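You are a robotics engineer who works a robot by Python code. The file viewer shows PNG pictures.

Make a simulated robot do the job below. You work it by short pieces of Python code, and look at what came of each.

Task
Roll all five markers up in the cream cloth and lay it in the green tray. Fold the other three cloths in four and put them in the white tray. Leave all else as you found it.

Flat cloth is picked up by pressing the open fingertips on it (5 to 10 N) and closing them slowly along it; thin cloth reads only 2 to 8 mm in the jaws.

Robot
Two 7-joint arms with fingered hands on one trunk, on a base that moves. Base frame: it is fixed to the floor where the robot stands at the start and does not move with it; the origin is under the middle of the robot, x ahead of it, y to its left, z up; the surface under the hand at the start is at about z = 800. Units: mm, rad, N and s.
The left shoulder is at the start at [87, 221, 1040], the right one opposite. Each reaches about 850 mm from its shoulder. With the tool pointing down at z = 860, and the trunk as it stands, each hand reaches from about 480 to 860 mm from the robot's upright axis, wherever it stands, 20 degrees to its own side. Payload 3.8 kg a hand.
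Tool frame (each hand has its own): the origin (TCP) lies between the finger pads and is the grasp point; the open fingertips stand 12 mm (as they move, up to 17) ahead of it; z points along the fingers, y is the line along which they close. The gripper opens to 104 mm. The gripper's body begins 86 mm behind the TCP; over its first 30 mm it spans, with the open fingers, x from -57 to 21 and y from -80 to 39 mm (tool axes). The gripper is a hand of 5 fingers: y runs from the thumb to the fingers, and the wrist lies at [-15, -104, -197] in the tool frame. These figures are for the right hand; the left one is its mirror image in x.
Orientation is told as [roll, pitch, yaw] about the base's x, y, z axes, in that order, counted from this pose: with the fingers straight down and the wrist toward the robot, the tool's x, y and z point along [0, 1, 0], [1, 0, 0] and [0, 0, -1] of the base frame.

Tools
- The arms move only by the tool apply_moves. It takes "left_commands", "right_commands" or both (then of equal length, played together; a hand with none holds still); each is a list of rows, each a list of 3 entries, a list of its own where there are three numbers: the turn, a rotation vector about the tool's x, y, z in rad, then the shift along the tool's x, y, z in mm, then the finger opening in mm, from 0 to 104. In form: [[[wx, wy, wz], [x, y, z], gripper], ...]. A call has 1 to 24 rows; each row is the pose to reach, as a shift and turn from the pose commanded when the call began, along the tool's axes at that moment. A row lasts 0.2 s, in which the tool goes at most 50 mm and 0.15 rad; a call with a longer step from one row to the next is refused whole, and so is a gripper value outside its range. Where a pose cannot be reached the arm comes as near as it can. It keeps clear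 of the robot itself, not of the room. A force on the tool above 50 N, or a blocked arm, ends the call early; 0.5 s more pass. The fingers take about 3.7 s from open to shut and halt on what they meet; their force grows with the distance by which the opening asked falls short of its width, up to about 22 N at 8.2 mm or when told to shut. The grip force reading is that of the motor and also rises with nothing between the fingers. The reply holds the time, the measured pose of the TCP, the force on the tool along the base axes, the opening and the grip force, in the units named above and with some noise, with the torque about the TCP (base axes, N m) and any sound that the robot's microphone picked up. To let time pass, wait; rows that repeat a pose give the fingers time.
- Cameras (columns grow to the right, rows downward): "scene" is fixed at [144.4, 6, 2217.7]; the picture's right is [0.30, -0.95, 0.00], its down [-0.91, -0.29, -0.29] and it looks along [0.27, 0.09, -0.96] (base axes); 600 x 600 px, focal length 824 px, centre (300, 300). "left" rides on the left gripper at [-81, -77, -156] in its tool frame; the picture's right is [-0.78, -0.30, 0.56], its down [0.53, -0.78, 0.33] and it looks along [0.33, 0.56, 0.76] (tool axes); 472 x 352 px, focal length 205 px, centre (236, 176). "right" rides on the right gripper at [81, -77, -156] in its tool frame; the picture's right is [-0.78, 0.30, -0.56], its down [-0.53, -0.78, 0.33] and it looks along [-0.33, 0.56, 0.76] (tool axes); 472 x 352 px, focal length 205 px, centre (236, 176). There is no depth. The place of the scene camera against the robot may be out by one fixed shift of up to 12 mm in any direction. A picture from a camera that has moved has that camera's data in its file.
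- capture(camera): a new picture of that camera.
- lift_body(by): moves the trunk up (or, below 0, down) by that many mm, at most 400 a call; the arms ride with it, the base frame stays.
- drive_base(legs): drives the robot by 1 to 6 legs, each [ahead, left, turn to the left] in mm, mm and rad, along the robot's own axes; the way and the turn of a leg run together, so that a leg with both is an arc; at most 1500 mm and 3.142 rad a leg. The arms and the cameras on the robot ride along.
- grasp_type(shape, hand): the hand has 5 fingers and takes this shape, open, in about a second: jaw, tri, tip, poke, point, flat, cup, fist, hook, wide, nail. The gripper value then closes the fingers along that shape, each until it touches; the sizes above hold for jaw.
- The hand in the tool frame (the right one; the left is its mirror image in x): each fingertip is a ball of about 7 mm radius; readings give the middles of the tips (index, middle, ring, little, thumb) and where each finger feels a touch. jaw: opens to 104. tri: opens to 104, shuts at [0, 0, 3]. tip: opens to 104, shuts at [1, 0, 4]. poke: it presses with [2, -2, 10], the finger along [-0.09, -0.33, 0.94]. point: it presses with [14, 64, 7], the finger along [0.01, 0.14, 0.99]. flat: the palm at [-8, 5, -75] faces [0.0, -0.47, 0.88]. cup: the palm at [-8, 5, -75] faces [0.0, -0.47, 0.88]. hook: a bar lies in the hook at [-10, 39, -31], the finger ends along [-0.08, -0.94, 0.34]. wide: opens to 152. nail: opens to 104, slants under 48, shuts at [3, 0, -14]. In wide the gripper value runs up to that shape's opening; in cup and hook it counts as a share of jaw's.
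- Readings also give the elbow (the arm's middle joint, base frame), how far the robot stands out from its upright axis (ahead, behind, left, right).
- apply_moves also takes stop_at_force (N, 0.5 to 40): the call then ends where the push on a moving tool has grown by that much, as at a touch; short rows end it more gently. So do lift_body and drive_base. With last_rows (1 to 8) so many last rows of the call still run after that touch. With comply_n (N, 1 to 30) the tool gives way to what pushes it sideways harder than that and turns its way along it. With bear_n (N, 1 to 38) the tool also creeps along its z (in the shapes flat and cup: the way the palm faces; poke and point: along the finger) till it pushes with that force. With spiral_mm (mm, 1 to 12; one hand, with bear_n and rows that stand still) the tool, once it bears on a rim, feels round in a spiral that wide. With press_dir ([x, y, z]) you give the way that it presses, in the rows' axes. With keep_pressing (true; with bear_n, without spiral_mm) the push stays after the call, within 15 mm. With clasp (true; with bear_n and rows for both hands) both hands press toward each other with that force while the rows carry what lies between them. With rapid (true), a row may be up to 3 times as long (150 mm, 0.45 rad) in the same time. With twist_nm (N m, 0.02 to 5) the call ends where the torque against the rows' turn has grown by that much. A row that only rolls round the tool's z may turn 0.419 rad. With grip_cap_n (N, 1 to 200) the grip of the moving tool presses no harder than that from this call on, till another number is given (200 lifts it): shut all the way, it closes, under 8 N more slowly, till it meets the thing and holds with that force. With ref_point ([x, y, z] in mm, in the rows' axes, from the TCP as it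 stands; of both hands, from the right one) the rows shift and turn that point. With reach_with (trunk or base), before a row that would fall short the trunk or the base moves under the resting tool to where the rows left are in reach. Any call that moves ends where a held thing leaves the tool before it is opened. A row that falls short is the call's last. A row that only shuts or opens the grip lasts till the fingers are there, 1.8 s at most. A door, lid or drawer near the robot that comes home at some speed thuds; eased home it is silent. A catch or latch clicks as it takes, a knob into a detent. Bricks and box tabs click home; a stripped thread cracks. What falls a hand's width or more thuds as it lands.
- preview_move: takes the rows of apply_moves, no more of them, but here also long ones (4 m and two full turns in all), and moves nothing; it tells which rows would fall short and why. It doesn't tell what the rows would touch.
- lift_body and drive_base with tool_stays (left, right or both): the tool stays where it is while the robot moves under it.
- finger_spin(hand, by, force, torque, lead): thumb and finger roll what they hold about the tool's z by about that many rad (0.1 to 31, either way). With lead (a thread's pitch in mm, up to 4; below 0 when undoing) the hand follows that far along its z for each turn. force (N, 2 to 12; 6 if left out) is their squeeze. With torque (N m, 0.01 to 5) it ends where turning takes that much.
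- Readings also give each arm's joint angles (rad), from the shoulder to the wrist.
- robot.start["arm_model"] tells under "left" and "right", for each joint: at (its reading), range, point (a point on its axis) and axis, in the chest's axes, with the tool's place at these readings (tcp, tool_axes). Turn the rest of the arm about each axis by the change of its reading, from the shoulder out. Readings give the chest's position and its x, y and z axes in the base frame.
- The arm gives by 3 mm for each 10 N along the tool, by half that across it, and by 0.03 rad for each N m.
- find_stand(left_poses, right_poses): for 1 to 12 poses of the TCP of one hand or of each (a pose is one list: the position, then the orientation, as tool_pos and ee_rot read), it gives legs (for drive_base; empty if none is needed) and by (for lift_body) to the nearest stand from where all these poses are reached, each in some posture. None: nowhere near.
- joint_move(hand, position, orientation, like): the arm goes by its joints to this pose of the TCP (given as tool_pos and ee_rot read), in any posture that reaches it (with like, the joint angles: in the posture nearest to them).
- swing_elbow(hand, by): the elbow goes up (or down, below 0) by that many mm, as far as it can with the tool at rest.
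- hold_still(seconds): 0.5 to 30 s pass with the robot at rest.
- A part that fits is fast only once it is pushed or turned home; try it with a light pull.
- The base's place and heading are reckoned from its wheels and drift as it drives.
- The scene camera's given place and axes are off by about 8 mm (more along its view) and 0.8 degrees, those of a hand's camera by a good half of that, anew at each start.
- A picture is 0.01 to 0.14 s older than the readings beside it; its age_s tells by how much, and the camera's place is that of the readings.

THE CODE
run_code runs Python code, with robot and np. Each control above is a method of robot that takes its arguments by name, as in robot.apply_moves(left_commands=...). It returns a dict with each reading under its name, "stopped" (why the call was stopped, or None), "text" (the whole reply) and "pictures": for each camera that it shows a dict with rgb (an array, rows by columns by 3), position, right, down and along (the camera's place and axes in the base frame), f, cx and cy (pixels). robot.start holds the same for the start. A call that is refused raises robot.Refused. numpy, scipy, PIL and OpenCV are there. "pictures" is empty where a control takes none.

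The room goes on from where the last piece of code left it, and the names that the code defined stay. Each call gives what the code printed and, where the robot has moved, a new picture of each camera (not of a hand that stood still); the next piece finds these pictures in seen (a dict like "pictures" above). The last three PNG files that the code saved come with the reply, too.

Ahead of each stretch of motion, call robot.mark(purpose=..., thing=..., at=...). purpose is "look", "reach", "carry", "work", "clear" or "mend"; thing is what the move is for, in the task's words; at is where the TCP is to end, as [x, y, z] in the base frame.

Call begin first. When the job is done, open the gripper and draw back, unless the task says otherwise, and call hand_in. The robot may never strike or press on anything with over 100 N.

Request:
begin()

```text
The code runs in /workdir/runs/start0.
clock: 0.0
left_tool_pos: [464.8, 349.6, 966.1]
left_ee_rot: [0.004, -0.001, 0.002]
left_contact_force: [0.0, 0.0, 0.0]
left_ft_torque: [0.0, 0.0, 0.0]
left_gripper_width: 103.8
left_grip_force: 0.0
left_shape: jaw
left_fingertips: [[-6.0, 57.2, 2.7], [11.6, 58.6, 4.5], [28.5, 60.2, -0.2], [43.6, 56.9, -19.5], [0.5, -58.9, 1.6]]
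left_joint angles: [0.55, 1.218, 0.3, 2.215, 1.25, -1.695, 0.506]
left_elbow: [139.7, 498.1, 959.0]
right_tool_pos: [587.6, -92.1, 1014.9]
right_ee_rot: [-0.007, 0.005, 0.002]
right_contact_force: [0.0, 0.0, 0.0]
right_ft_torque: [0.0, 0.0, 0.0]
right_gripper_width: 103.8
right_grip_force: 0.1
right_shape: jaw
right_fingertips: [[6.1, 58.3, 2.6], [-10.3, 58.7, 3.8], [-27.9, 59.6, -0.7], [-43.4, 56.9, -19.3], [0.0, -58.0, 2.0]]
right_joint angles: [1.934, 0.614, -1.176, 1.731, 1.136, -1.689, 0.997]
right_elbow: [340.0, -367.2, 1073.8]
trunk travel left (down, up): [-132.0, 325.0]
robot x, y, heading: [-3.1, 0.6, 0.0]
stands out: [660.0, 330.0, 570.0, 440.0]
chest position: [49.0, 0.1, 1050.9]
chest axes: [[0.9623, -0.0001, -0.2718], [0.0001, 1.0, -0.0001], [0.2718, 0.0, 0.9623]]
at 0 s; pictures: scene, right, left
```

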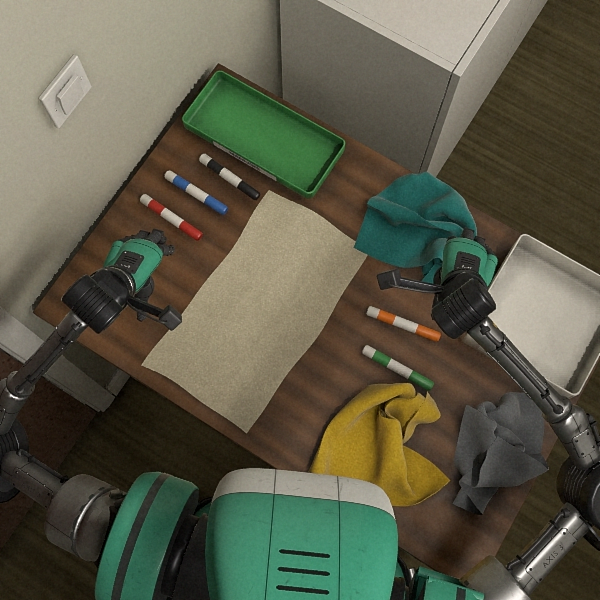

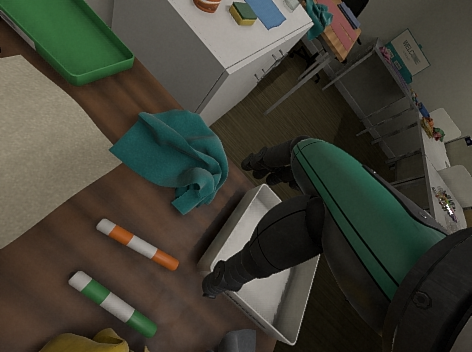

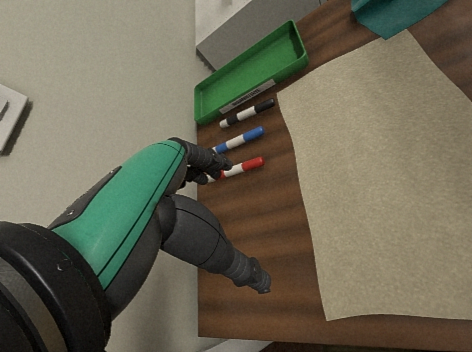

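```python
import numpy as np, cv2, json
from PIL import Image
S=robot.start
print(S.keys())
for k,p in S['pictures'].items():
    print(k,{a:(np.round(b,3) if a!='rgb' else b.shape) for a,b in p.items()})
print(S['arm_model'])
def up(p,name,s=2,box=None):
    im=p['rgb'] if isinstance(p,dict) else p
    if box is not None: im=im[box[1]:box[3],box[0]:box[2]]
    Image.fromarray(cv2.resize(np.ascontiguousarray(im),None,fx=s,fy=s,interpolation=cv2.INTER_CUBIC)).save(name)
def ray(p,u,v):
    d=np.array(p['along'])+np.array(p['right'])*(u-p['cx'])/p['f']+np.array(p['down'])*(v-p['cy'])/p['f']
    return np.array(p['position'],float),d
def hit(p,u,v,z=800):
    o,d=ray(p,u,v); return o+d*(z-o[2])/d[2]
def proj(p,P):
    q=np.array(P,float)-np.array(p['position'])
    w=q@np.array(p['along'])
    return np.stack([p['cx']+p['f']*(q@np.array(p['right']))/w,p['cy']+p['f']*(q@np.array(p['down']))/w],-1)
def ortho(p,name,z=800,xr=(200,950),yr=(-650,650),s=1.0,grid=100):
    xs=np.arange(xr[1],xr[0],-1/s); ys=np.arange(yr[1],yr[0],-1/s)
    X,Y=np.meshgrid(xs,ys,indexing='ij')
    P=np.stack([X,Y,np.full_like(X,z)],-1)
    uv=proj(p,P).astype(np.float32)
    w=(P-np.array(p['position']))@np.array(p['along'])
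    uv[w<=0]=-1
    im=cv2.remap(np.ascontiguousarray(p['rgb']),uv[...,0],uv[...,1],cv2.INTER_CUBIC)
    raw=im.copy()
    if grid:
        ov=im.copy()
        for x in range(int(np.ceil(xr[0]/grid)*grid),xr[1],grid):
            r=int((xr[1]-x)*s); cv2.line(ov,(0,r),(im.shape[1],r),(255,255,255),1)
        for y in range(int(np.ceil(yr[0]/grid)*grid),yr[1],grid):
            c=int((yr[1]-y)*s); cv2.line(ov,(c,0),(c,im.shape[0]),(255,255,255),1)
        im=cv2.addWeighted(ov,0.3,im,0.7,0)
        for x in range(int(np.ceil(xr[0]/grid)*grid),xr[1],grid):
            r=int((xr[1]-x)*s); cv2.putText(im,str(x),(2,r-2),0,0.4,(255,255,0),1)
        for y in range(int(np.ceil(yr[0]/grid)*grid),yr[1],grid):
            c=int((yr[1]-y)*s); cv2.putText(im,str(y),(c+2,12),0,0.4,(255,255,0),1)
    if name: Image.fromarray(im).save(name)
    return raw
P0=S['pictures']
up(P0['scene'],'s.png',2)
ortho(P0['scene'],'o.png',xr=(100,1000),yr=(-650,650))
up(P0['right'],'r.png',2.5)
```

```text
dict_keys(['stopped', 'text', 'clock', 'left_tool_pos', 'left_ee_rot', 'left_contact_force', 'left_ft_torque', 'left_gripper_width', 'left_grip_force', 'left_shape', 'left_fingertips', 'left_joint angles', 'left_elbow', 'right_tool_pos', 'right_ee_rot', 'right_contact_force', 'right_ft_torque', 'right_gripper_width', 'right_grip_force', 'right_shape', 'right_fingertips', 'right_joint angles', 'right_elbow', 'trunk travel left (down, up)', 'robot x, y, heading', 'stands out', 'chest position', 'chest axes', 'pictures', 'arm_model'])
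scene {'position': array([ 144.4,    6. , 2217.7]), 'right': array([ 0.301, -0.954,  0.   ]), 'down': array([-0.914, -0.288, -0.287]), 'along': array([ 0.274,  0.086, -0.958]), 'f': np.float64(824.2), 'cx': np.float64(300.0), 'cy': np.float64(300.0), 'age_s': np.float64(0.116), 'rgb': (600, 600, 3)}
right {'position': array([ 510.5,   -9.7, 1170.3]), 'right': array([ 0.302, -0.772,  0.559]), 'down': array([-0.777, -0.539, -0.325]), 'along': array([ 0.552, -0.337, -0.763]), 'f': np.float64(204.6), 'cx': np.float64(236.0), 'cy': np.float64(176.0), 'age_s': np.float64(0.102), 'rgb': (352, 472, 3)}
left {'position': array([ 388.4,  267.7, 1121.9]), 'right': array([-0.294, -0.775, -0.56 ]), 'down': array([-0.778,  0.534, -0.331]), 'along': array([ 0.556,  0.338, -0.759]), 'f': np.float64(204.6), 'cx': np.float64(236.0), 'cy': np.float64(176.0), 'age_s': np.float64(0.115), 'rgb': (352, 472, 3)}
{'left': {'at': [0.54995, 1.21841, 0.29985, 2.21517, 1.24913, -1.69419, 0.50667], 'range': [[-1.15192, 2.96706], [-0.40143, 2.56563], [-2.56563, 2.56563], [0.03491, 2.51327], [-2.86234, 2.86234], [-2.00713, 2.00713], [-3.00197, 3.00197]], 'point': [[39.6, 152.0, 0.2], [39.6, 221.0, 0.2], [55.4, 303.3, -25.6], [112.1, 498.1, -63.9], [173.0, 471.5, 22.5], [268.2, 363.9, 193.1], [312.1, 364.1, 159.9]], 'axis': [[0.0, -1.0, -0.0001], [0.8524, 0.0, 0.5229], [-0.1804, -0.9386, 0.2941], [0.7207, -0.3296, -0.6099], [-0.4268, 0.4824, -0.765], [-0.2906, -0.8742, -0.3891], [-0.7974, -0.0036, 0.6035]], 'slides': [False, False, False, False, False, False, False], 'tcp': [422.7, 349.7, 31.9], 'tool_axes': [[-0.0026, 1.0, 0.0025], [0.9618, 0.0018, 0.2737], [0.2737, 0.0031, -0.9618]]}, 'right': {'at': [1.93313, 0.61453, -1.17583, 1.73154, 1.13656, -1.69, 0.99606], 'range': [[-1.15192, 2.96706], [-0.40143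, 2.56563], [-2.56563, 2.56563], [0.03491, 2.51327], [-2.86234, 2.86234], [-2.00713, 2.00713], [-3.00197, 3.00197]], 'point': [[39.6, -152.2, 0.2], [39.6, -221.2, 0.2], [106.5, -271.7, 25.6], [273.4, -367.2, 101.0], [322.0, -292.7, 164.0], [374.2, -106.1, 274.5], [417.8, -106.3, 241.0]], 'axis': [[0.0, -1.0, -0.0001], [0.3547, 0.0001, -0.935], [0.7639, -0.5766, 0.2898], [-0.5348, -0.3145, 0.7843], [0.2342, 0.8366, 0.4952], [0.5115, -0.5392, 0.6691], [0.793, -0.0036, -0.6092]], 'slides': [False, False, False, False, False, False, False], 'tcp': [527.5, -92.1, 112.1], 'tool_axes': [[-0.0003, 1.0, -0.0063], [0.9638, 0.002, 0.2667], [0.2667, -0.006, -0.9638]]}}
at 0 s; pictures: s.png, o.png, r.png
```

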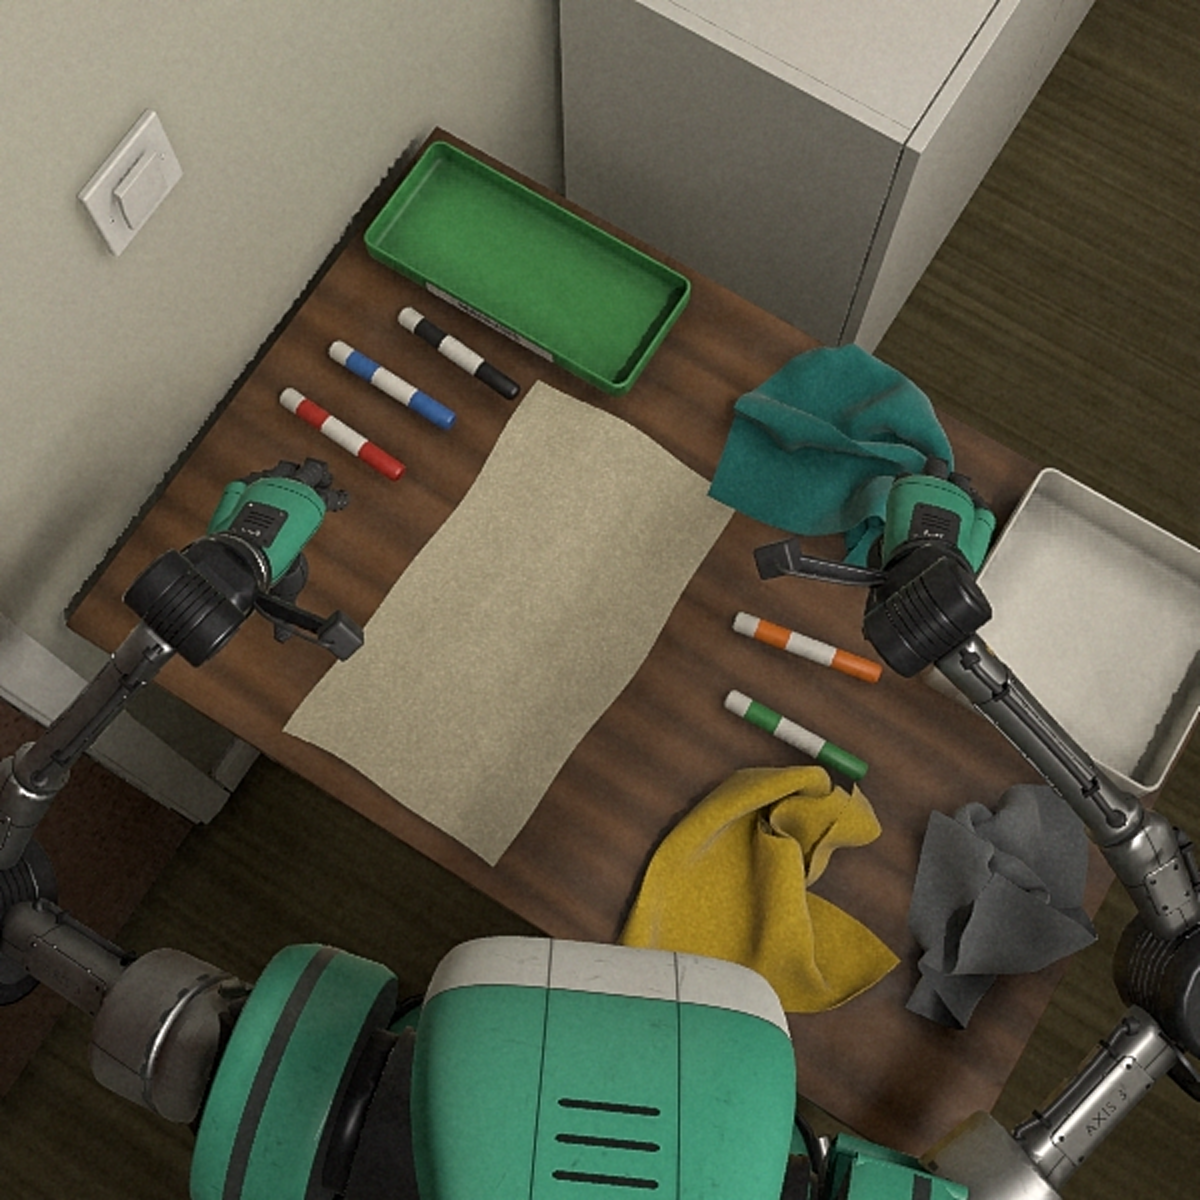

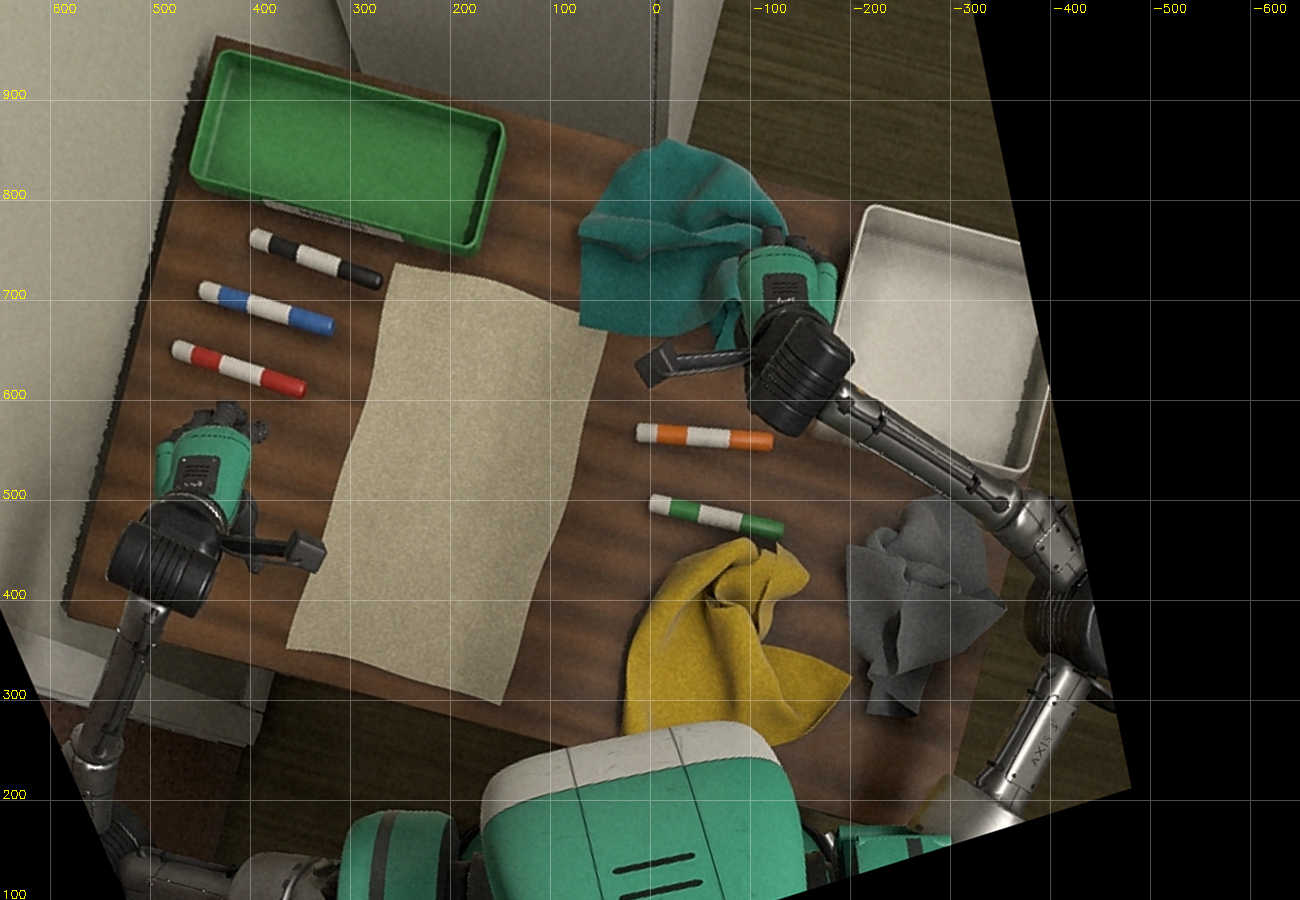

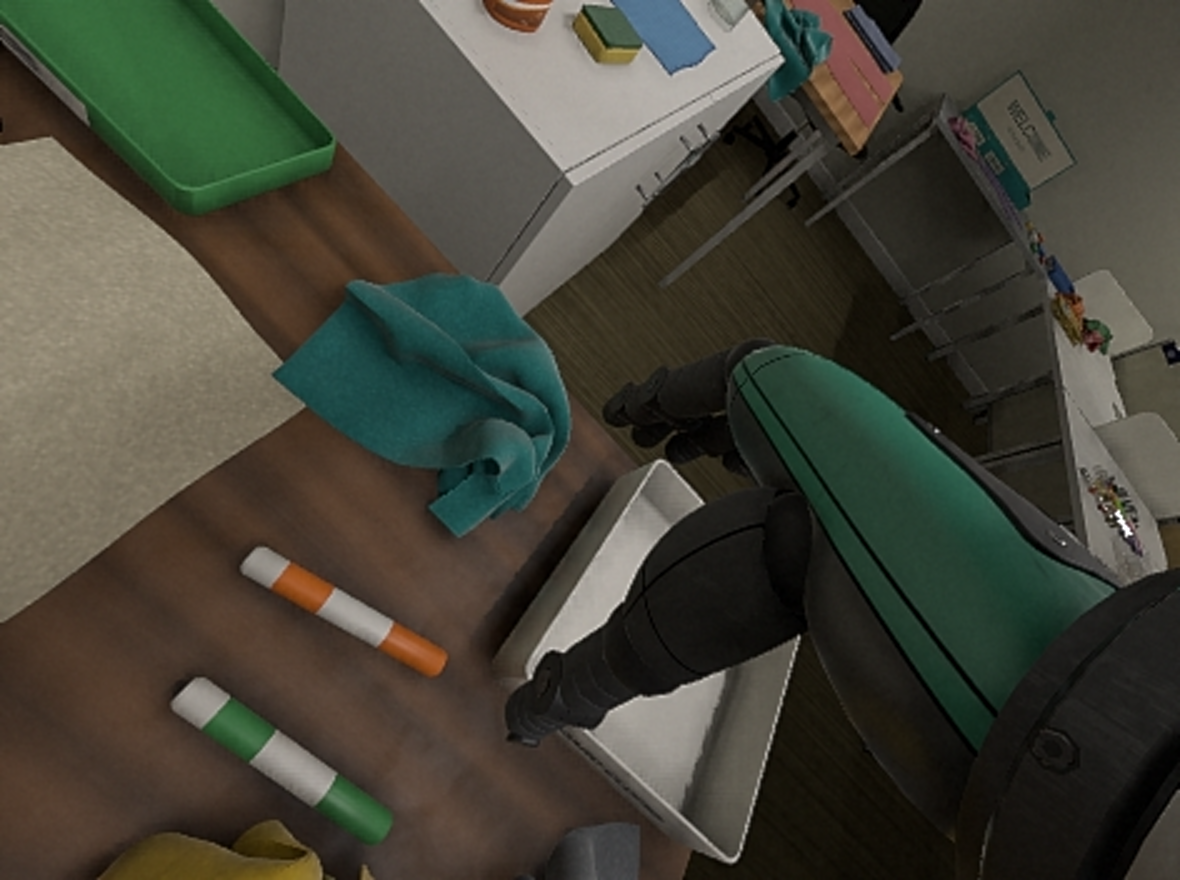

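```python
import time
def cap(cam,n=4):
    ims=[]
    for i in range(n):
        r=robot.capture(camera=cam); p=r['pictures'][cam]; ims.append(p['rgb'].astype(np.float32))
    p=dict(p); p['rgb']=np.clip(np.mean(ims,0),0,255).astype(np.uint8); return p
t=time.time()
sc0=cap('scene',6); r0=cap('right',4); l0=cap('left',4)
print(time.time()-t)
def gam(im,g=0.7): return (255*(im/255.)**g).astype(np.uint8)
up(gam(sc0['rgb']),'a.png',4.5,(295,360,565,530))
up(gam(r0['rgb']),'b.png',6,(90,90,260,230))
up(gam(l0['rgb']),'c.png',2.5)
print(robot.capture(camera='scene')['text'])
```

```text
5.0746355056762695
taken
at 0 s; pictures: a.png, b.png, c.png
```

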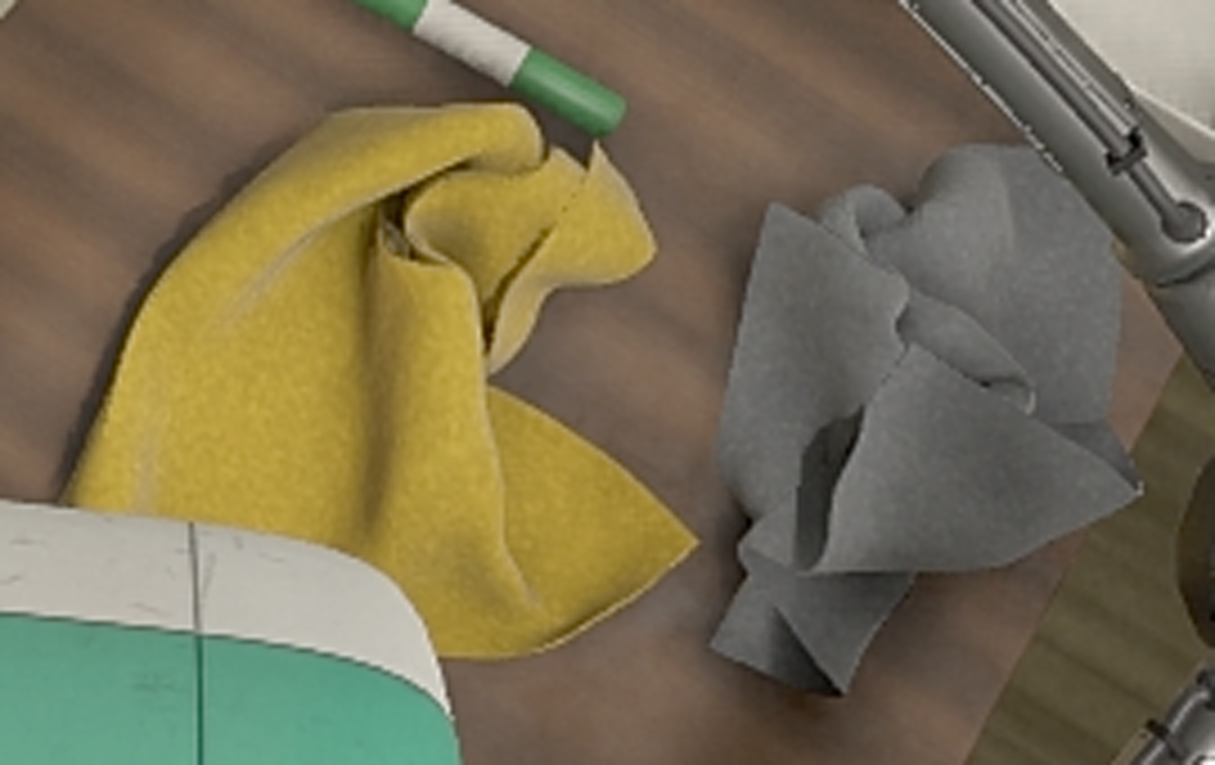

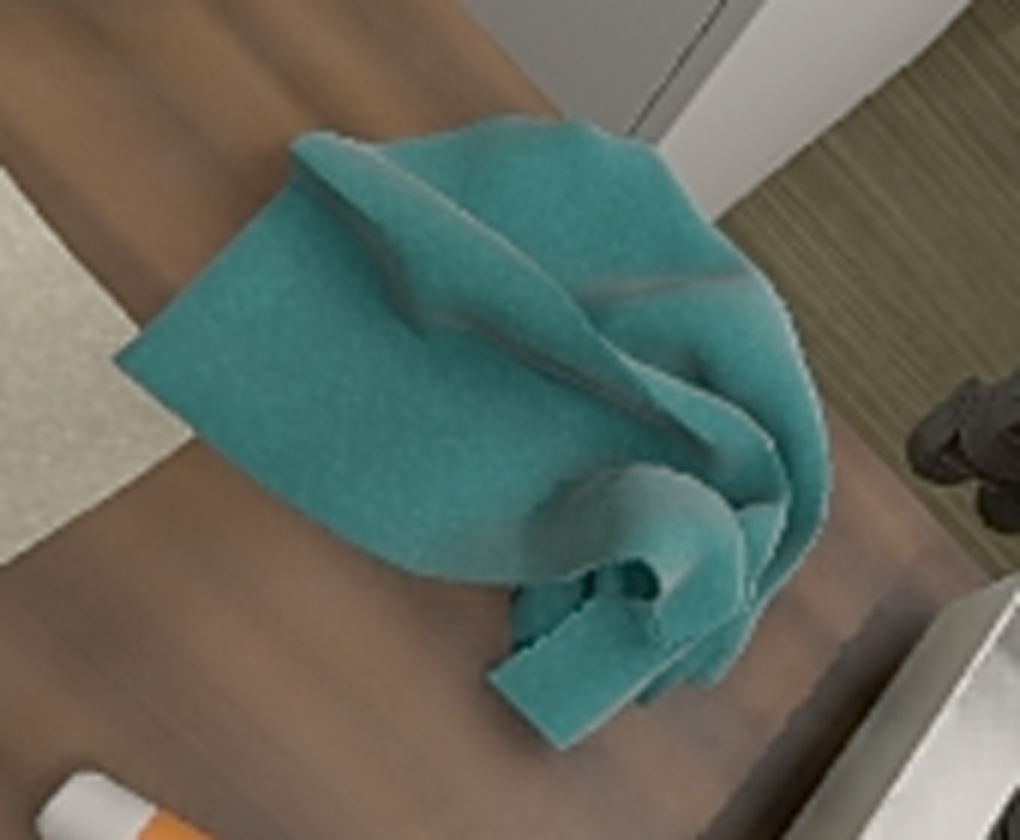

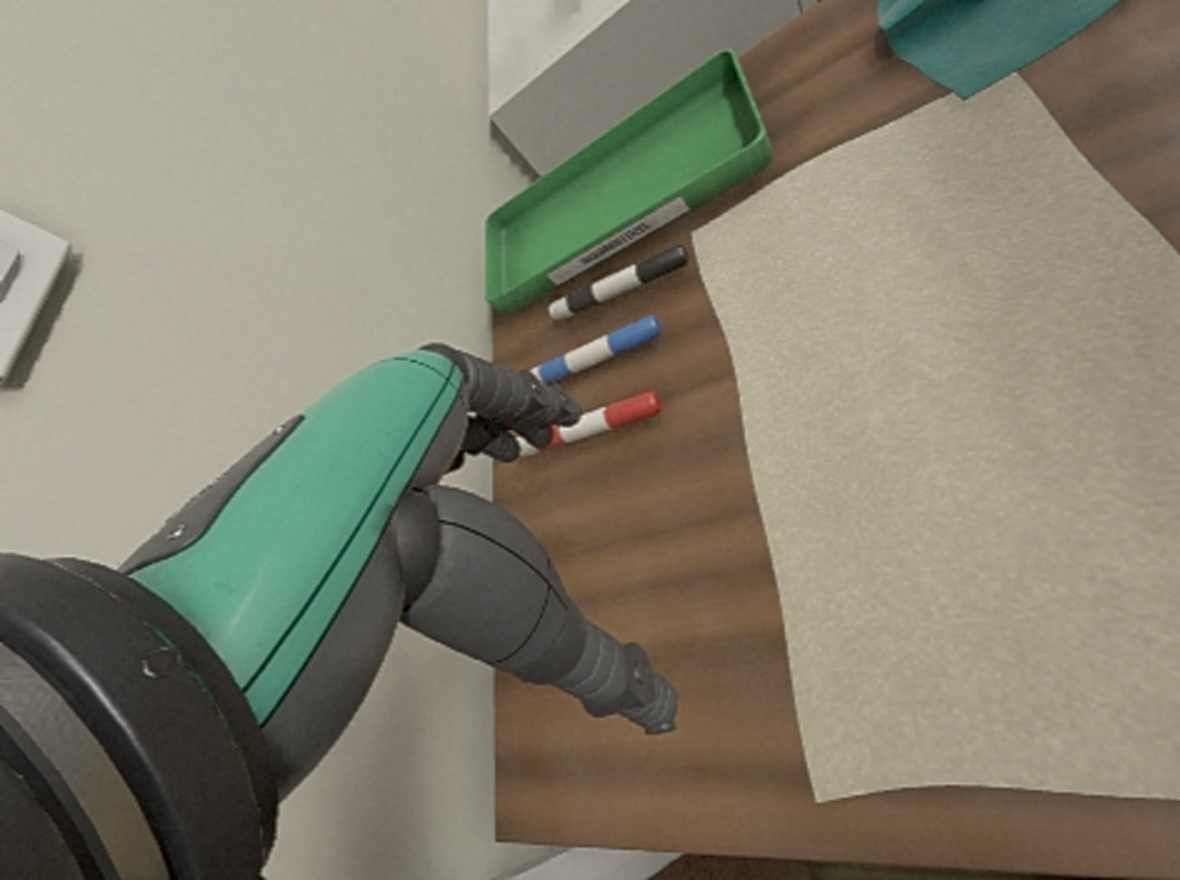

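```python
def tri(obs):
    A=np.zeros((3,3));b=np.zeros(3)
    for p,u,v in obs:
        o,d=ray(p,u,v); d=d/np.linalg.norm(d); M=np.eye(3)-np.outer(d,d); A+=M; b+=M@o
    X=np.linalg.solve(A,b)
    return X,[np.round(proj(p,X)-[u,v],1) for p,u,v in obs]
np.set_printoptions(precision=1,suppress=True,linewidth=160)
F={'creamFL':[(sc0,269.5,190.5),(l0,277.2,93.6),(r0,20.8,55.2)],
 'creamNL':[(sc0,141.5,365.5),(l0,326.8,320.8)],
 'teal':[(sc0,354,246.5),(l0,386,39.6),(r0,109.3,150)],
 'tblNL':[(sc0,33,310),(l0,198.8,336.4)],
 'creamFR':[(sc0,367.5,255.5),(l0,406.4,29.2),(r0,122,162.5)],
 'orange':[(sc0,404,323.5),(r0,141.5,246.5)],
 'green':[(sc0,398,367.5),(r0,116,307)],
 'red':[(sc0,171.5,216.5),(l0,232,169.5)],
 'blue':[(sc0,196.5,193),(l0,235,142)],
 'black':[(sc0,230.5,176.5),(l0,246,114)]}
for k,o in F.items():
    X,e=tri(o); print(k,X,e,[hit(p,u,v,800 if k[:3] in('cre','tea','tbl') else 812) for p,u,v in o])
```

```text
creamFL [738.8 251.8 796. ] [array([ 0.8, -0.3]), array([1.9, 1.4]), array([-1.4, -3.6])] [array([736. , 252.4, 800. ]), array([741.5, 253.4, 800. ]), array([732.2, 243.9, 800. ])]
creamNL [354.2 368.4 782.3] [array([-0.6, -0.3]), array([ 0.9, -0.1])] [array([351.3, 362.7, 800. ]), array([356.1, 364.2, 800. ])]
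teal [676.7  67.8 798.1] [array([1.2, 0.7]), array([2.1, 1.2]), array([-0.8, -3.2])] [array([676.6,  70.2, 800. ]), array([679.9,  69. , 800. ]), array([671.4,  63.2, 800. ])]
tblNL [388.2 584.3 798.5] [array([ 0. , -0.1]), array([0. , 0.1])] [array([387.8, 583.6, 800. ]), array([388.3, 582.9, 800. ])]
creamFR [668.9  40.1 797. ] [array([1., 0.]), array([3.1, 1. ]), array([-0.8, -3. ])] [array([667.2,  41.7, 800. ]), array([671.7,  42.8, 800. ]), array([663.6,  35.8, 800. ])]
orange [551.1 -55.6 844.8] [array([ 1. , -0.3]), array([-1.5,  0.2])] [array([559.8, -55.5, 812. ]), array([556.3, -62. , 812. ])]
green [477.4 -67.9 827.6] [array([ 1.3, -0.1]), array([-2. ,  0.1])] [array([480.3, -66.6, 812. ]), array([476.7, -72.7, 812. ])]
red [621.8 401.3 828.4] [array([-0.1,  0. ]), array([ 0.1, -0.1])] [array([627.5, 405.8, 812. ]), array([634.8, 409.1, 812. ])]
blue [681.4 375.3 822.7] [array([-0.2, -0. ]), array([ 0.2, -0.1])] [array([685.5, 377.7, 812. ]), array([691.8, 379.6, 812. ])]
black [734.4 328.5 816.2] [array([-0.5, -0.2]), array([ 0.4, -0.2])] [array([736.1, 328.5, 812. ]), array([739.5, 330.3, 812. ])]
at 0 s; pictures: none, as the robot has not moved
```

```python
from scipy.spatial.transform import Rotation as Rot, Slerp
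R0=np.array([[0,1,0],[1,0,0],[0,0,-1]],float).T
def Rm(rpy): return Rot.from_euler('xyz',rpy).as_matrix()@R0
def rpy(R): return Rot.from_matrix(R@R0.T).as_euler('xyz')
TH=np.radians(-14.5)
RT=Rot.from_euler('z',TH).as_matrix()
def B(X,Y,Z=800): return RT@np.array([X,Y,Z],float)      # table axes -> base
def T(p): return RT.T@np.array(p,float)
def ori(yaw=0,pitch=0,roll=0):
    # degrees, in table axes; pitch>0: fingers point forward (hand's own heading); roll>0: fingers point to the left
    return RT@Rot.from_euler('z',yaw,degrees=True).as_matrix()@Rot.from_euler('y',-pitch,degrees=True).as_matrix()@Rot.from_euler('x',roll,degrees=True).as_matrix()@R0
def pose6(p,R): return [float(v) for v in p]+[float(v) for v in rpy(R)]
def orthoT(p,name,z=800,xr=(180,880),yr=(-300,720),s=1.2,grid=50,g=0.75,marks=None):
    xs=xr[1]-(np.arange(int((xr[1]-xr[0])*s))+.5)/s; ys=yr[1]-(np.arange(int((yr[1]-yr[0])*s))+.5)/s
    X,Y=np.meshgrid(xs,ys,indexing='ij')
    P=np.stack([X,Y,np.full_like(X,z)],-1)@RT.T
    uv=(proj(p,P)-0.5).astype(np.float32)
    w=(P-np.array(p['position']))@np.array(p['along'])
    uv[w<=0]=-10
    raw=cv2.remap(np.ascontiguousarray(p['rgb']),uv[...,0],uv[...,1],cv2.INTER_CUBIC)
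    im=gam(raw,g)
    if grid:
        ov=im.copy()
        gx=range(int(np.ceil(xr[0]/grid)*grid),int(xr[1]),grid); gy=range(int(np.ceil(yr[0]/grid)*grid),int(yr[1]),grid)
        for x in gx: r=int((xr[1]-x)*s); cv2.line(ov,(0,r),(im.shape[1],r),(255,255,255),1)
        for y in gy: c=int((yr[1]-y)*s); cv2.line(ov,(c,0),(c,im.shape[0]),(255,255,255),1)
        im=cv2.addWeighted(ov,0.22,im,0.78,0)
        for x in gx: r=int((xr[1]-x)*s); cv2.putText(im,str(x),(2,r-2),0,0.42,(255,255,0),1)
        for y in gy: c=int((yr[1]-y)*s); cv2.putText(im,str(y),(c+2,12),0,0.42,(255,255,0),1)
    for m in (marks or []): cv2.circle(im,(int((yr[1]-m[1])*s),int((xr[1]-m[0])*s)),4,(255,0,255),1)
    if name: Image.fromarray(im).save(name)
    return im
orthoT(sc0,'o.png')
last=S
def rel(hand,p,R,g,st=None):
    st=st or last
    p0=np.array(st[hand+'_tool_pos']); Rr=Rm(st[hand+'_ee_rot'])
    return [Rot.from_matrix(Rr.T@R).as_rotvec().tolist(),(Rr.T@(np.array(p)-p0)).tolist(),float(g)]
r=robot.preview_move(left_commands=[rel('left',B(505,550,808),ori(0),50),rel('left',B(630,500,808),ori(0),50),rel('left',B(510,325,808),ori(0),50),rel('left',B(270,410,805),ori(-30),50)])
print({k:v for k,v in r.items() if k!='pictures'})
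r=robot.preview_move(right_commands=[rel('right',B(550,90,808),ori(0),50),rel('right',B(480,50,808),ori(0),50),rel('right',B(510,325,808),ori(0),50),rel('right',B(270,240,805),ori(30),50)])
print(r['text'])
r=robot.find_stand(left_poses=[pose6(B(505,550,808),ori(0)),pose6(B(630,500,808),ori(0)),pose6(B(510,325,808),ori(0)),pose6(B(270,410,805),ori(-30)),pose6(B(630,410,805),ori(-30))],right_poses=[pose6(B(550,90,808),ori(0)),pose6(B(480,50,808),ori(0)),pose6(B(510,325,808),ori(0)),pose6(B(270,240,805),ori(30)),pose6(B(630,240,805),ori(30))])
print(r['text'])
import shutil,importlib.util
print(shutil.which('gcc'),importlib.util.find_spec('numba'),importlib.util.find_spec('matplotlib'))
```

```text
{'stopped': None, 'text': 'every row is in reach\nleft fingertips at the last pose, as now bent (base frame): [[401.0, 284.0, 803.0], [414.0, 296.0, 802.0], [426.0, 307.0, 806.0], [435.0, 320.0, 825.0], [322.0, 371.0, 803.0]]', 'every row is in reach': '', 'left fingertips at the last pose, as now bent (base frame)': [[401.0, 284.0, 803.0], [414.0, 296.0, 802.0], [426.0, 307.0, 806.0], [435.0, 320.0, 825.0], [322.0, 371.0, 803.0]]}
every row is in reach
right fingertips at the last pose, as now bent (base frame): [[375.0, 186.0, 803.0], [381.0, 170.0, 802.0], [385.0, 154.0, 806.0], [387.0, 139.0, 825.0], [264.0, 149.0, 804.0]]
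legs: [[75.0, 75.0, 0.0]]
by: 100.0
None None None
at 0 s; pictures: scene, o.png
```

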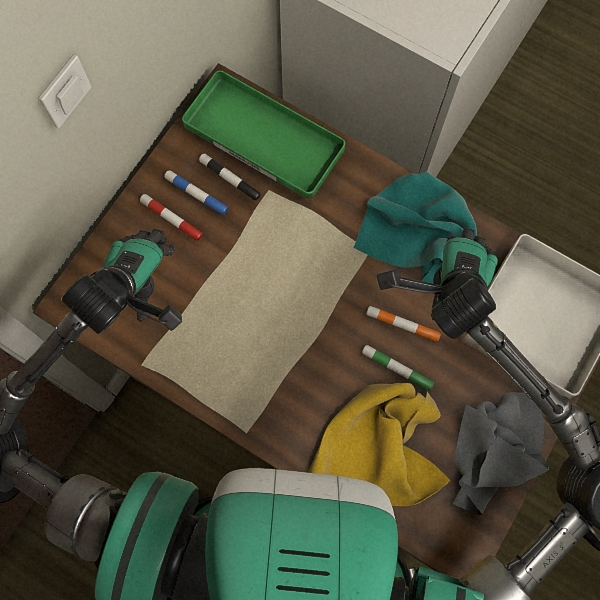

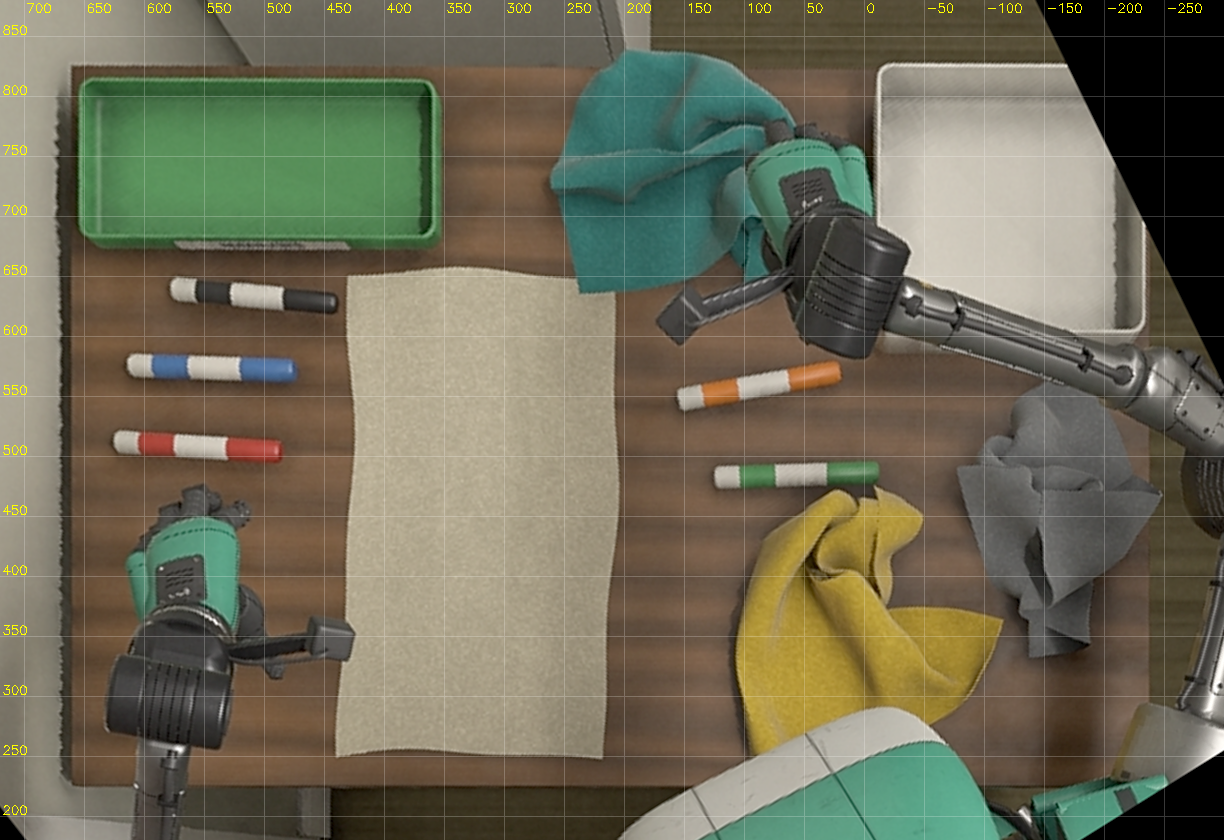

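```python
orthoT(sc0,'o.png',z=810,xr=(440,700),yr=(400,660),s=4,grid=20)
orthoT(l0,'o2.png',z=810,xr=(440,700),yr=(400,660),s=4,grid=20)
a=orthoT(sc0,None,z=810,xr=(450,600),yr=(-40,200),s=4,grid=20)
b=orthoT(r0,None,z=810,xr=(450,600),yr=(-40,200),s=4,grid=20)
Image.fromarray(np.vstack([a,b])).save('o3.png')

HS=('left','right')
G={'left':104.,'right':104.}
def cur(h): return np.array(last[h+'_tool_pos'],float),Rm(last[h+'_ee_rot'])
def W(X,Y,Z,yaw=0,pitch=0,g=None,roll=0): return (B(X,Y,Z),ori(yaw,pitch,roll),g)
def plan(ws,v=42,w=0.13,blend=40,gv=6.0,acc=0.4,endv=0.25):
    hs=list(ws); n=len(ws[hs[0]]); K=[]
    for h in hs:
        p0,Rr=cur(h); g=G[h]; k=[np.r_[np.zeros(6),g]]
        for (p,R,gg) in ws[h]:
            if gg is not None: g=gg
            k.append(np.r_[Rot.from_matrix(Rr.T@R).as_rotvec(),Rr.T@(p-p0),g])
        K.append(np.array(k))
    K=np.concatenate(K,1)
    def cost(d):
        d=np.atleast_2d(d); c=np.zeros(len(d))
        for i in range(len(hs)):
            e=d[:,7*i:7*i+7]
            c=np.maximum.reduce([c,np.linalg.norm(e[:,:3],axis=1)/w,np.linalg.norm(e[:,3:6],axis=1)/v,np.abs(e[:,6])/gv])
        return c
    def ln(d): return max(max(np.linalg.norm(d[7*i+3:7*i+6]),100*np.linalg.norm(d[7*i:7*i+3])) for i in range(len(hs)))+1e-6
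    pts=[K[0]]
    for i in range(1,n):
        a=K[i]+(K[i-1]-K[i])*min(.5,blend/ln(K[i-1]-K[i])); b=K[i]+(K[i+1]-K[i])*min(.5,blend/ln(K[i+1]-K[i]))
        for t in np.linspace(0,1,12): pts.append((1-t)**2*a+2*t*(1-t)*K[i]+t*t*b)
    pts.append(K[-1]); pts=np.array(pts)
    s=np.r_[0,np.cumsum(cost(np.diff(pts,axis=0))+1e-9)]; L=s[-1]
    N=1
    while True:
        sp=np.minimum.reduce([np.ones(N),acc*(np.arange(N)+1),endv+acc*np.arange(N)[::-1]])
        if sp.sum()>=L: break
        N+=1
    ss=np.cumsum(sp)/sp.sum()*L
    Q=np.stack([np.interp(ss,s,pts[:,j]) for j in range(pts.shape[1])],1)
    out={}
    for i,h in enumerate(hs):
        p0,Rr=cur(h)
        out[h]=[(p0+Rr@q[7*i+3:7*i+6],Rr@Rot.from_rotvec(q[7*i:7*i+3]).as_matrix(),float(np.clip(q[7*i+6],0,104))) for q in Q]
    return out
def rep(hs=HS,tips=False):
    for h in hs:
        p,R=cur(h); e=Rot.from_matrix(RT.T@R@R0.T).as_euler('xyz',degrees=True)
        print(h,'T',T(p),'roll,pitch,yaw',e*[1,-1,1],'w',last[h+'_gripper_width'],'gf',last[h+'_grip_force'],'F',T(last[h+'_contact_force']),'elb',T(last[h+'_elbow']))
        if tips: print('  tips',last[h+'_fingertips'],{k:v for k,v in last.items() if k.startswith(h) and 'touch' in k})
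    if last.get('stopped'): print('STOPPED',last['stopped'])
def upd(r):
    global last
    last=r
    for k in r:
        if 'sound' in k or 'heard' in k or 'microph' in k: print(k,r[k])
    return r
def run(pl,check=True,**kw):
    hs=list(pl); N=len(pl[hs[0]]); nch=int(np.ceil(N/24)); sz=int(np.ceil(N/nch)); base=None
    for c in range(nch):
        cmd={}
        for h in hs:
            cmd[h+'_commands']=[rel(h,p,R,g) for p,R,g in pl[h][c*sz:(c+1)*sz]]
        if check:
            pv=robot.preview_move(**cmd)
            if 'every row is in reach' not in pv['text']:
                print('PREVIEW',pv['text'][:900]); raise RuntimeError('reach')
        r=upd(robot.apply_moves(**cmd,**kw))
        for h in hs: G[h]=pl[h][min(N,(c+1)*sz)-1][2]
        if r['stopped']: break
    return r
def go(L=None,R=None,v=42,w=0.13,blend=40,gv=6.0,acc=0.4,endv=0.25,hold=0,**kw):
    ws={}
    if L: ws['left']=L
    if R: ws['right']=R
    pl=plan(ws,v,w,blend,gv,acc,endv)
    for h in pl: pl[h]+= [pl[h][-1]]*hold
    return run(pl,**kw)
def mark(purpose,thing,at): robot.mark(purpose=purpose,thing=thing,at=[float(x) for x in (at[0] if isinstance(at,tuple) else at)])
def pv(L=None,R=None):
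    cmd={}
    if L: cmd['left_commands']=[rel('left',p,Rr,g if g is not None else 30) for p,Rr,g in L]
    if R: cmd['right_commands']=[rel('right',p,Rr,g if g is not None else 30) for p,Rr,g in R]
    t=robot.preview_move(**cmd)['text']; print('\n'.join(l for l in t.split('\n') if 'fingertips at' not in l))
pv(L=[W(505,550,812),W(630,505,812),W(534,324,820),W(496,324,820,0,30),W(628,408,810,-35),W(480,408,850,-35),W(275,408,810,-25),W(450,408,1020,-25),W(640,408,820,-25)])
pv(R=[W(555,88,812,10),W(480,55,812),W(525,324,835),W(505,324,835,0,30),W(625,256,810,45),W(480,256,850,45),W(275,240,810,25),W(450,240,1020,25),W(640,240,820,25)])
```

```text
every row is in reach
every row is in reach
at 0 s; pictures: scene, o.png, o2.png, o3.png
```

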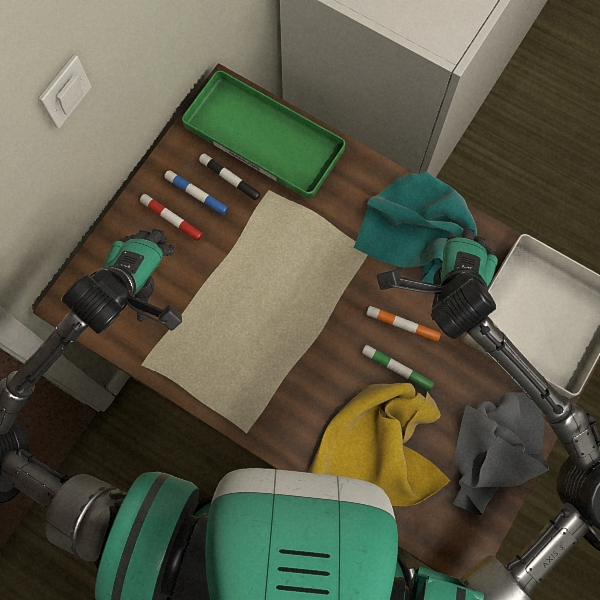

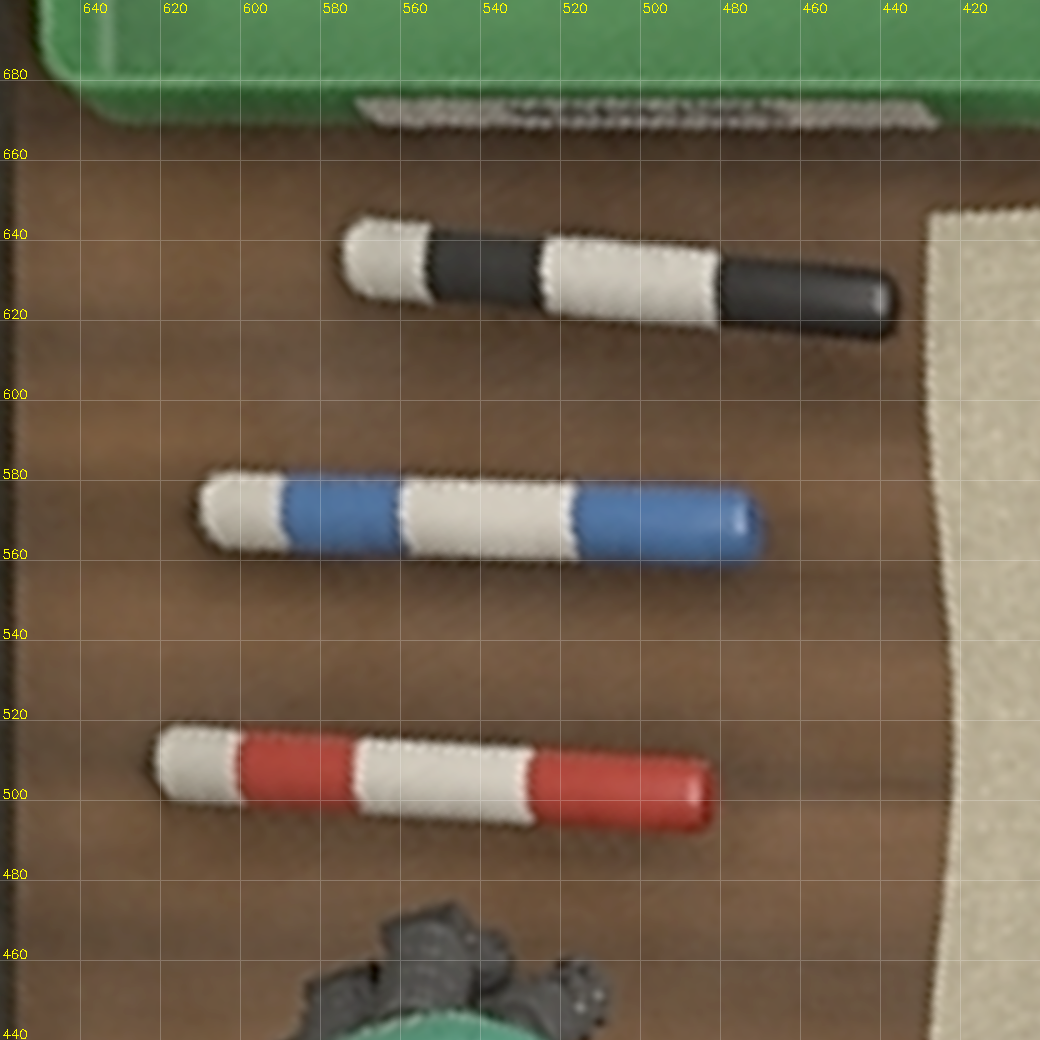

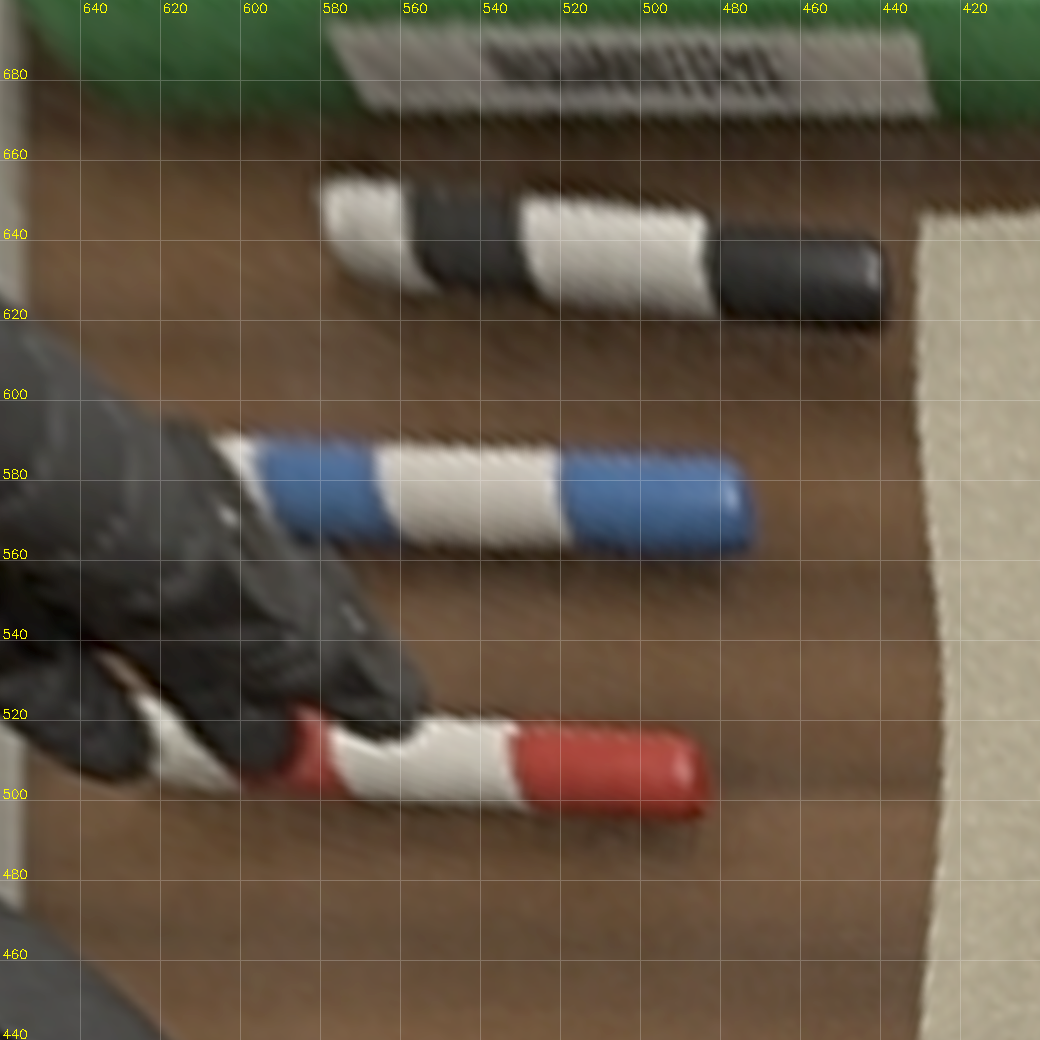

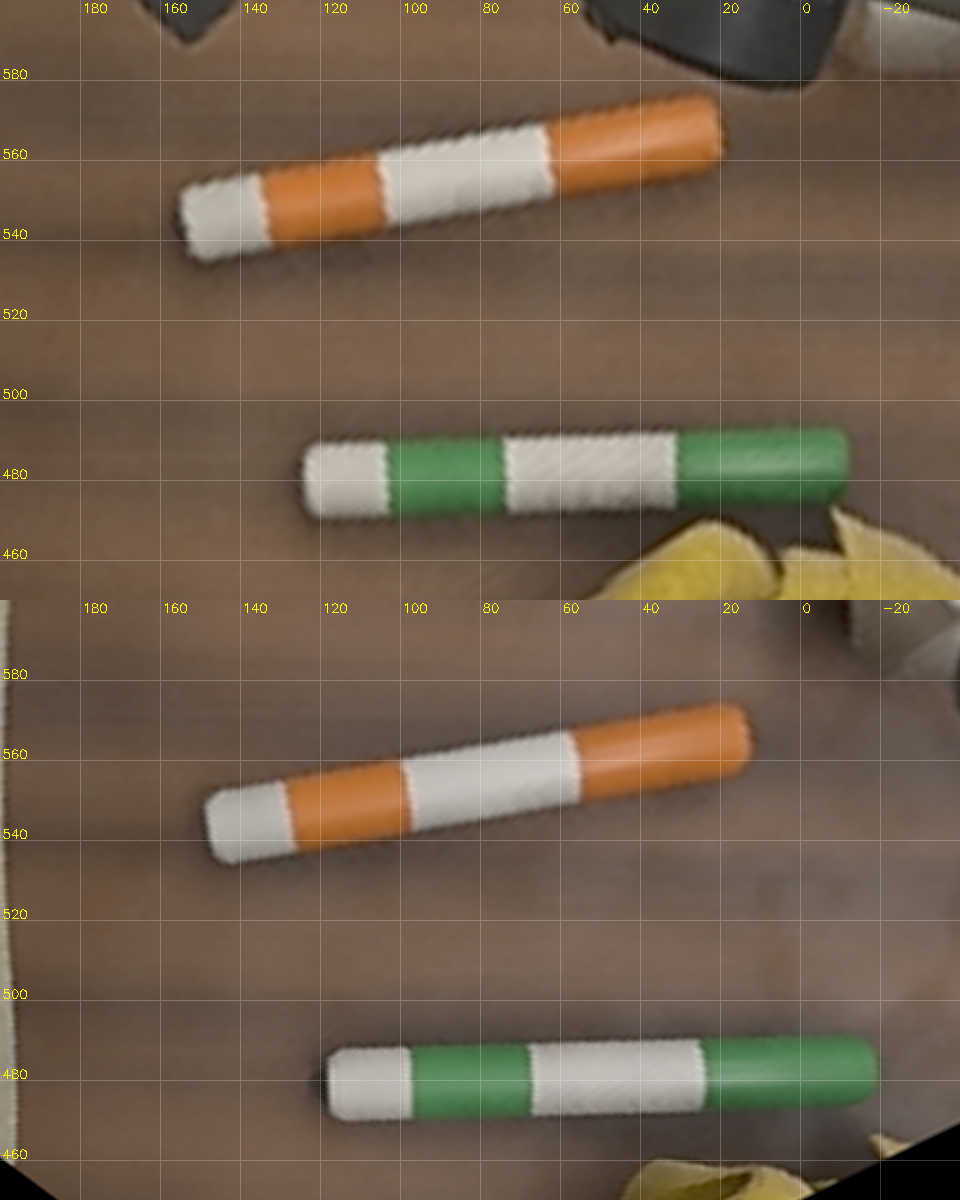

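```python
mark('reach','red marker',B(507,550,814))
go(L=[W(507,550,880,-3.6,0,48),W(507,550,828,-3.6,0,42)],gv=7)
rep(['left'],True)
pa=last['pictures']['left']
go(L=[W(507,550,806,-3.6,0,42)],v=3,stop_at_force=2.5)
print(last['text'])
up(gam(pa['rgb']),'a.png',2.5)
```

```text
left T [507.  549.9 828. ] roll,pitch,yaw [ 0.2  0.1 -3.4] w 39.3 gf 0.1 F [0.  0.  0.2] elb [100.9 493.  918.9]
  tips [[-5.9, 26.1, 4.1], [11.1, 27.3, 4.0], [26.6, 29.4, -0.1], [42.1, 30.5, -12.2], [-0.1, -26.3, 3.3]] {}
Traceback (most recent call last):
  File "code6", line 5, in <module>
    pa=last['pictures']['left']
       ~~~~~~~~~~~~~~~~^^^^^^^^
KeyError: 'left'
at 3 s; pictures: scene, left
```

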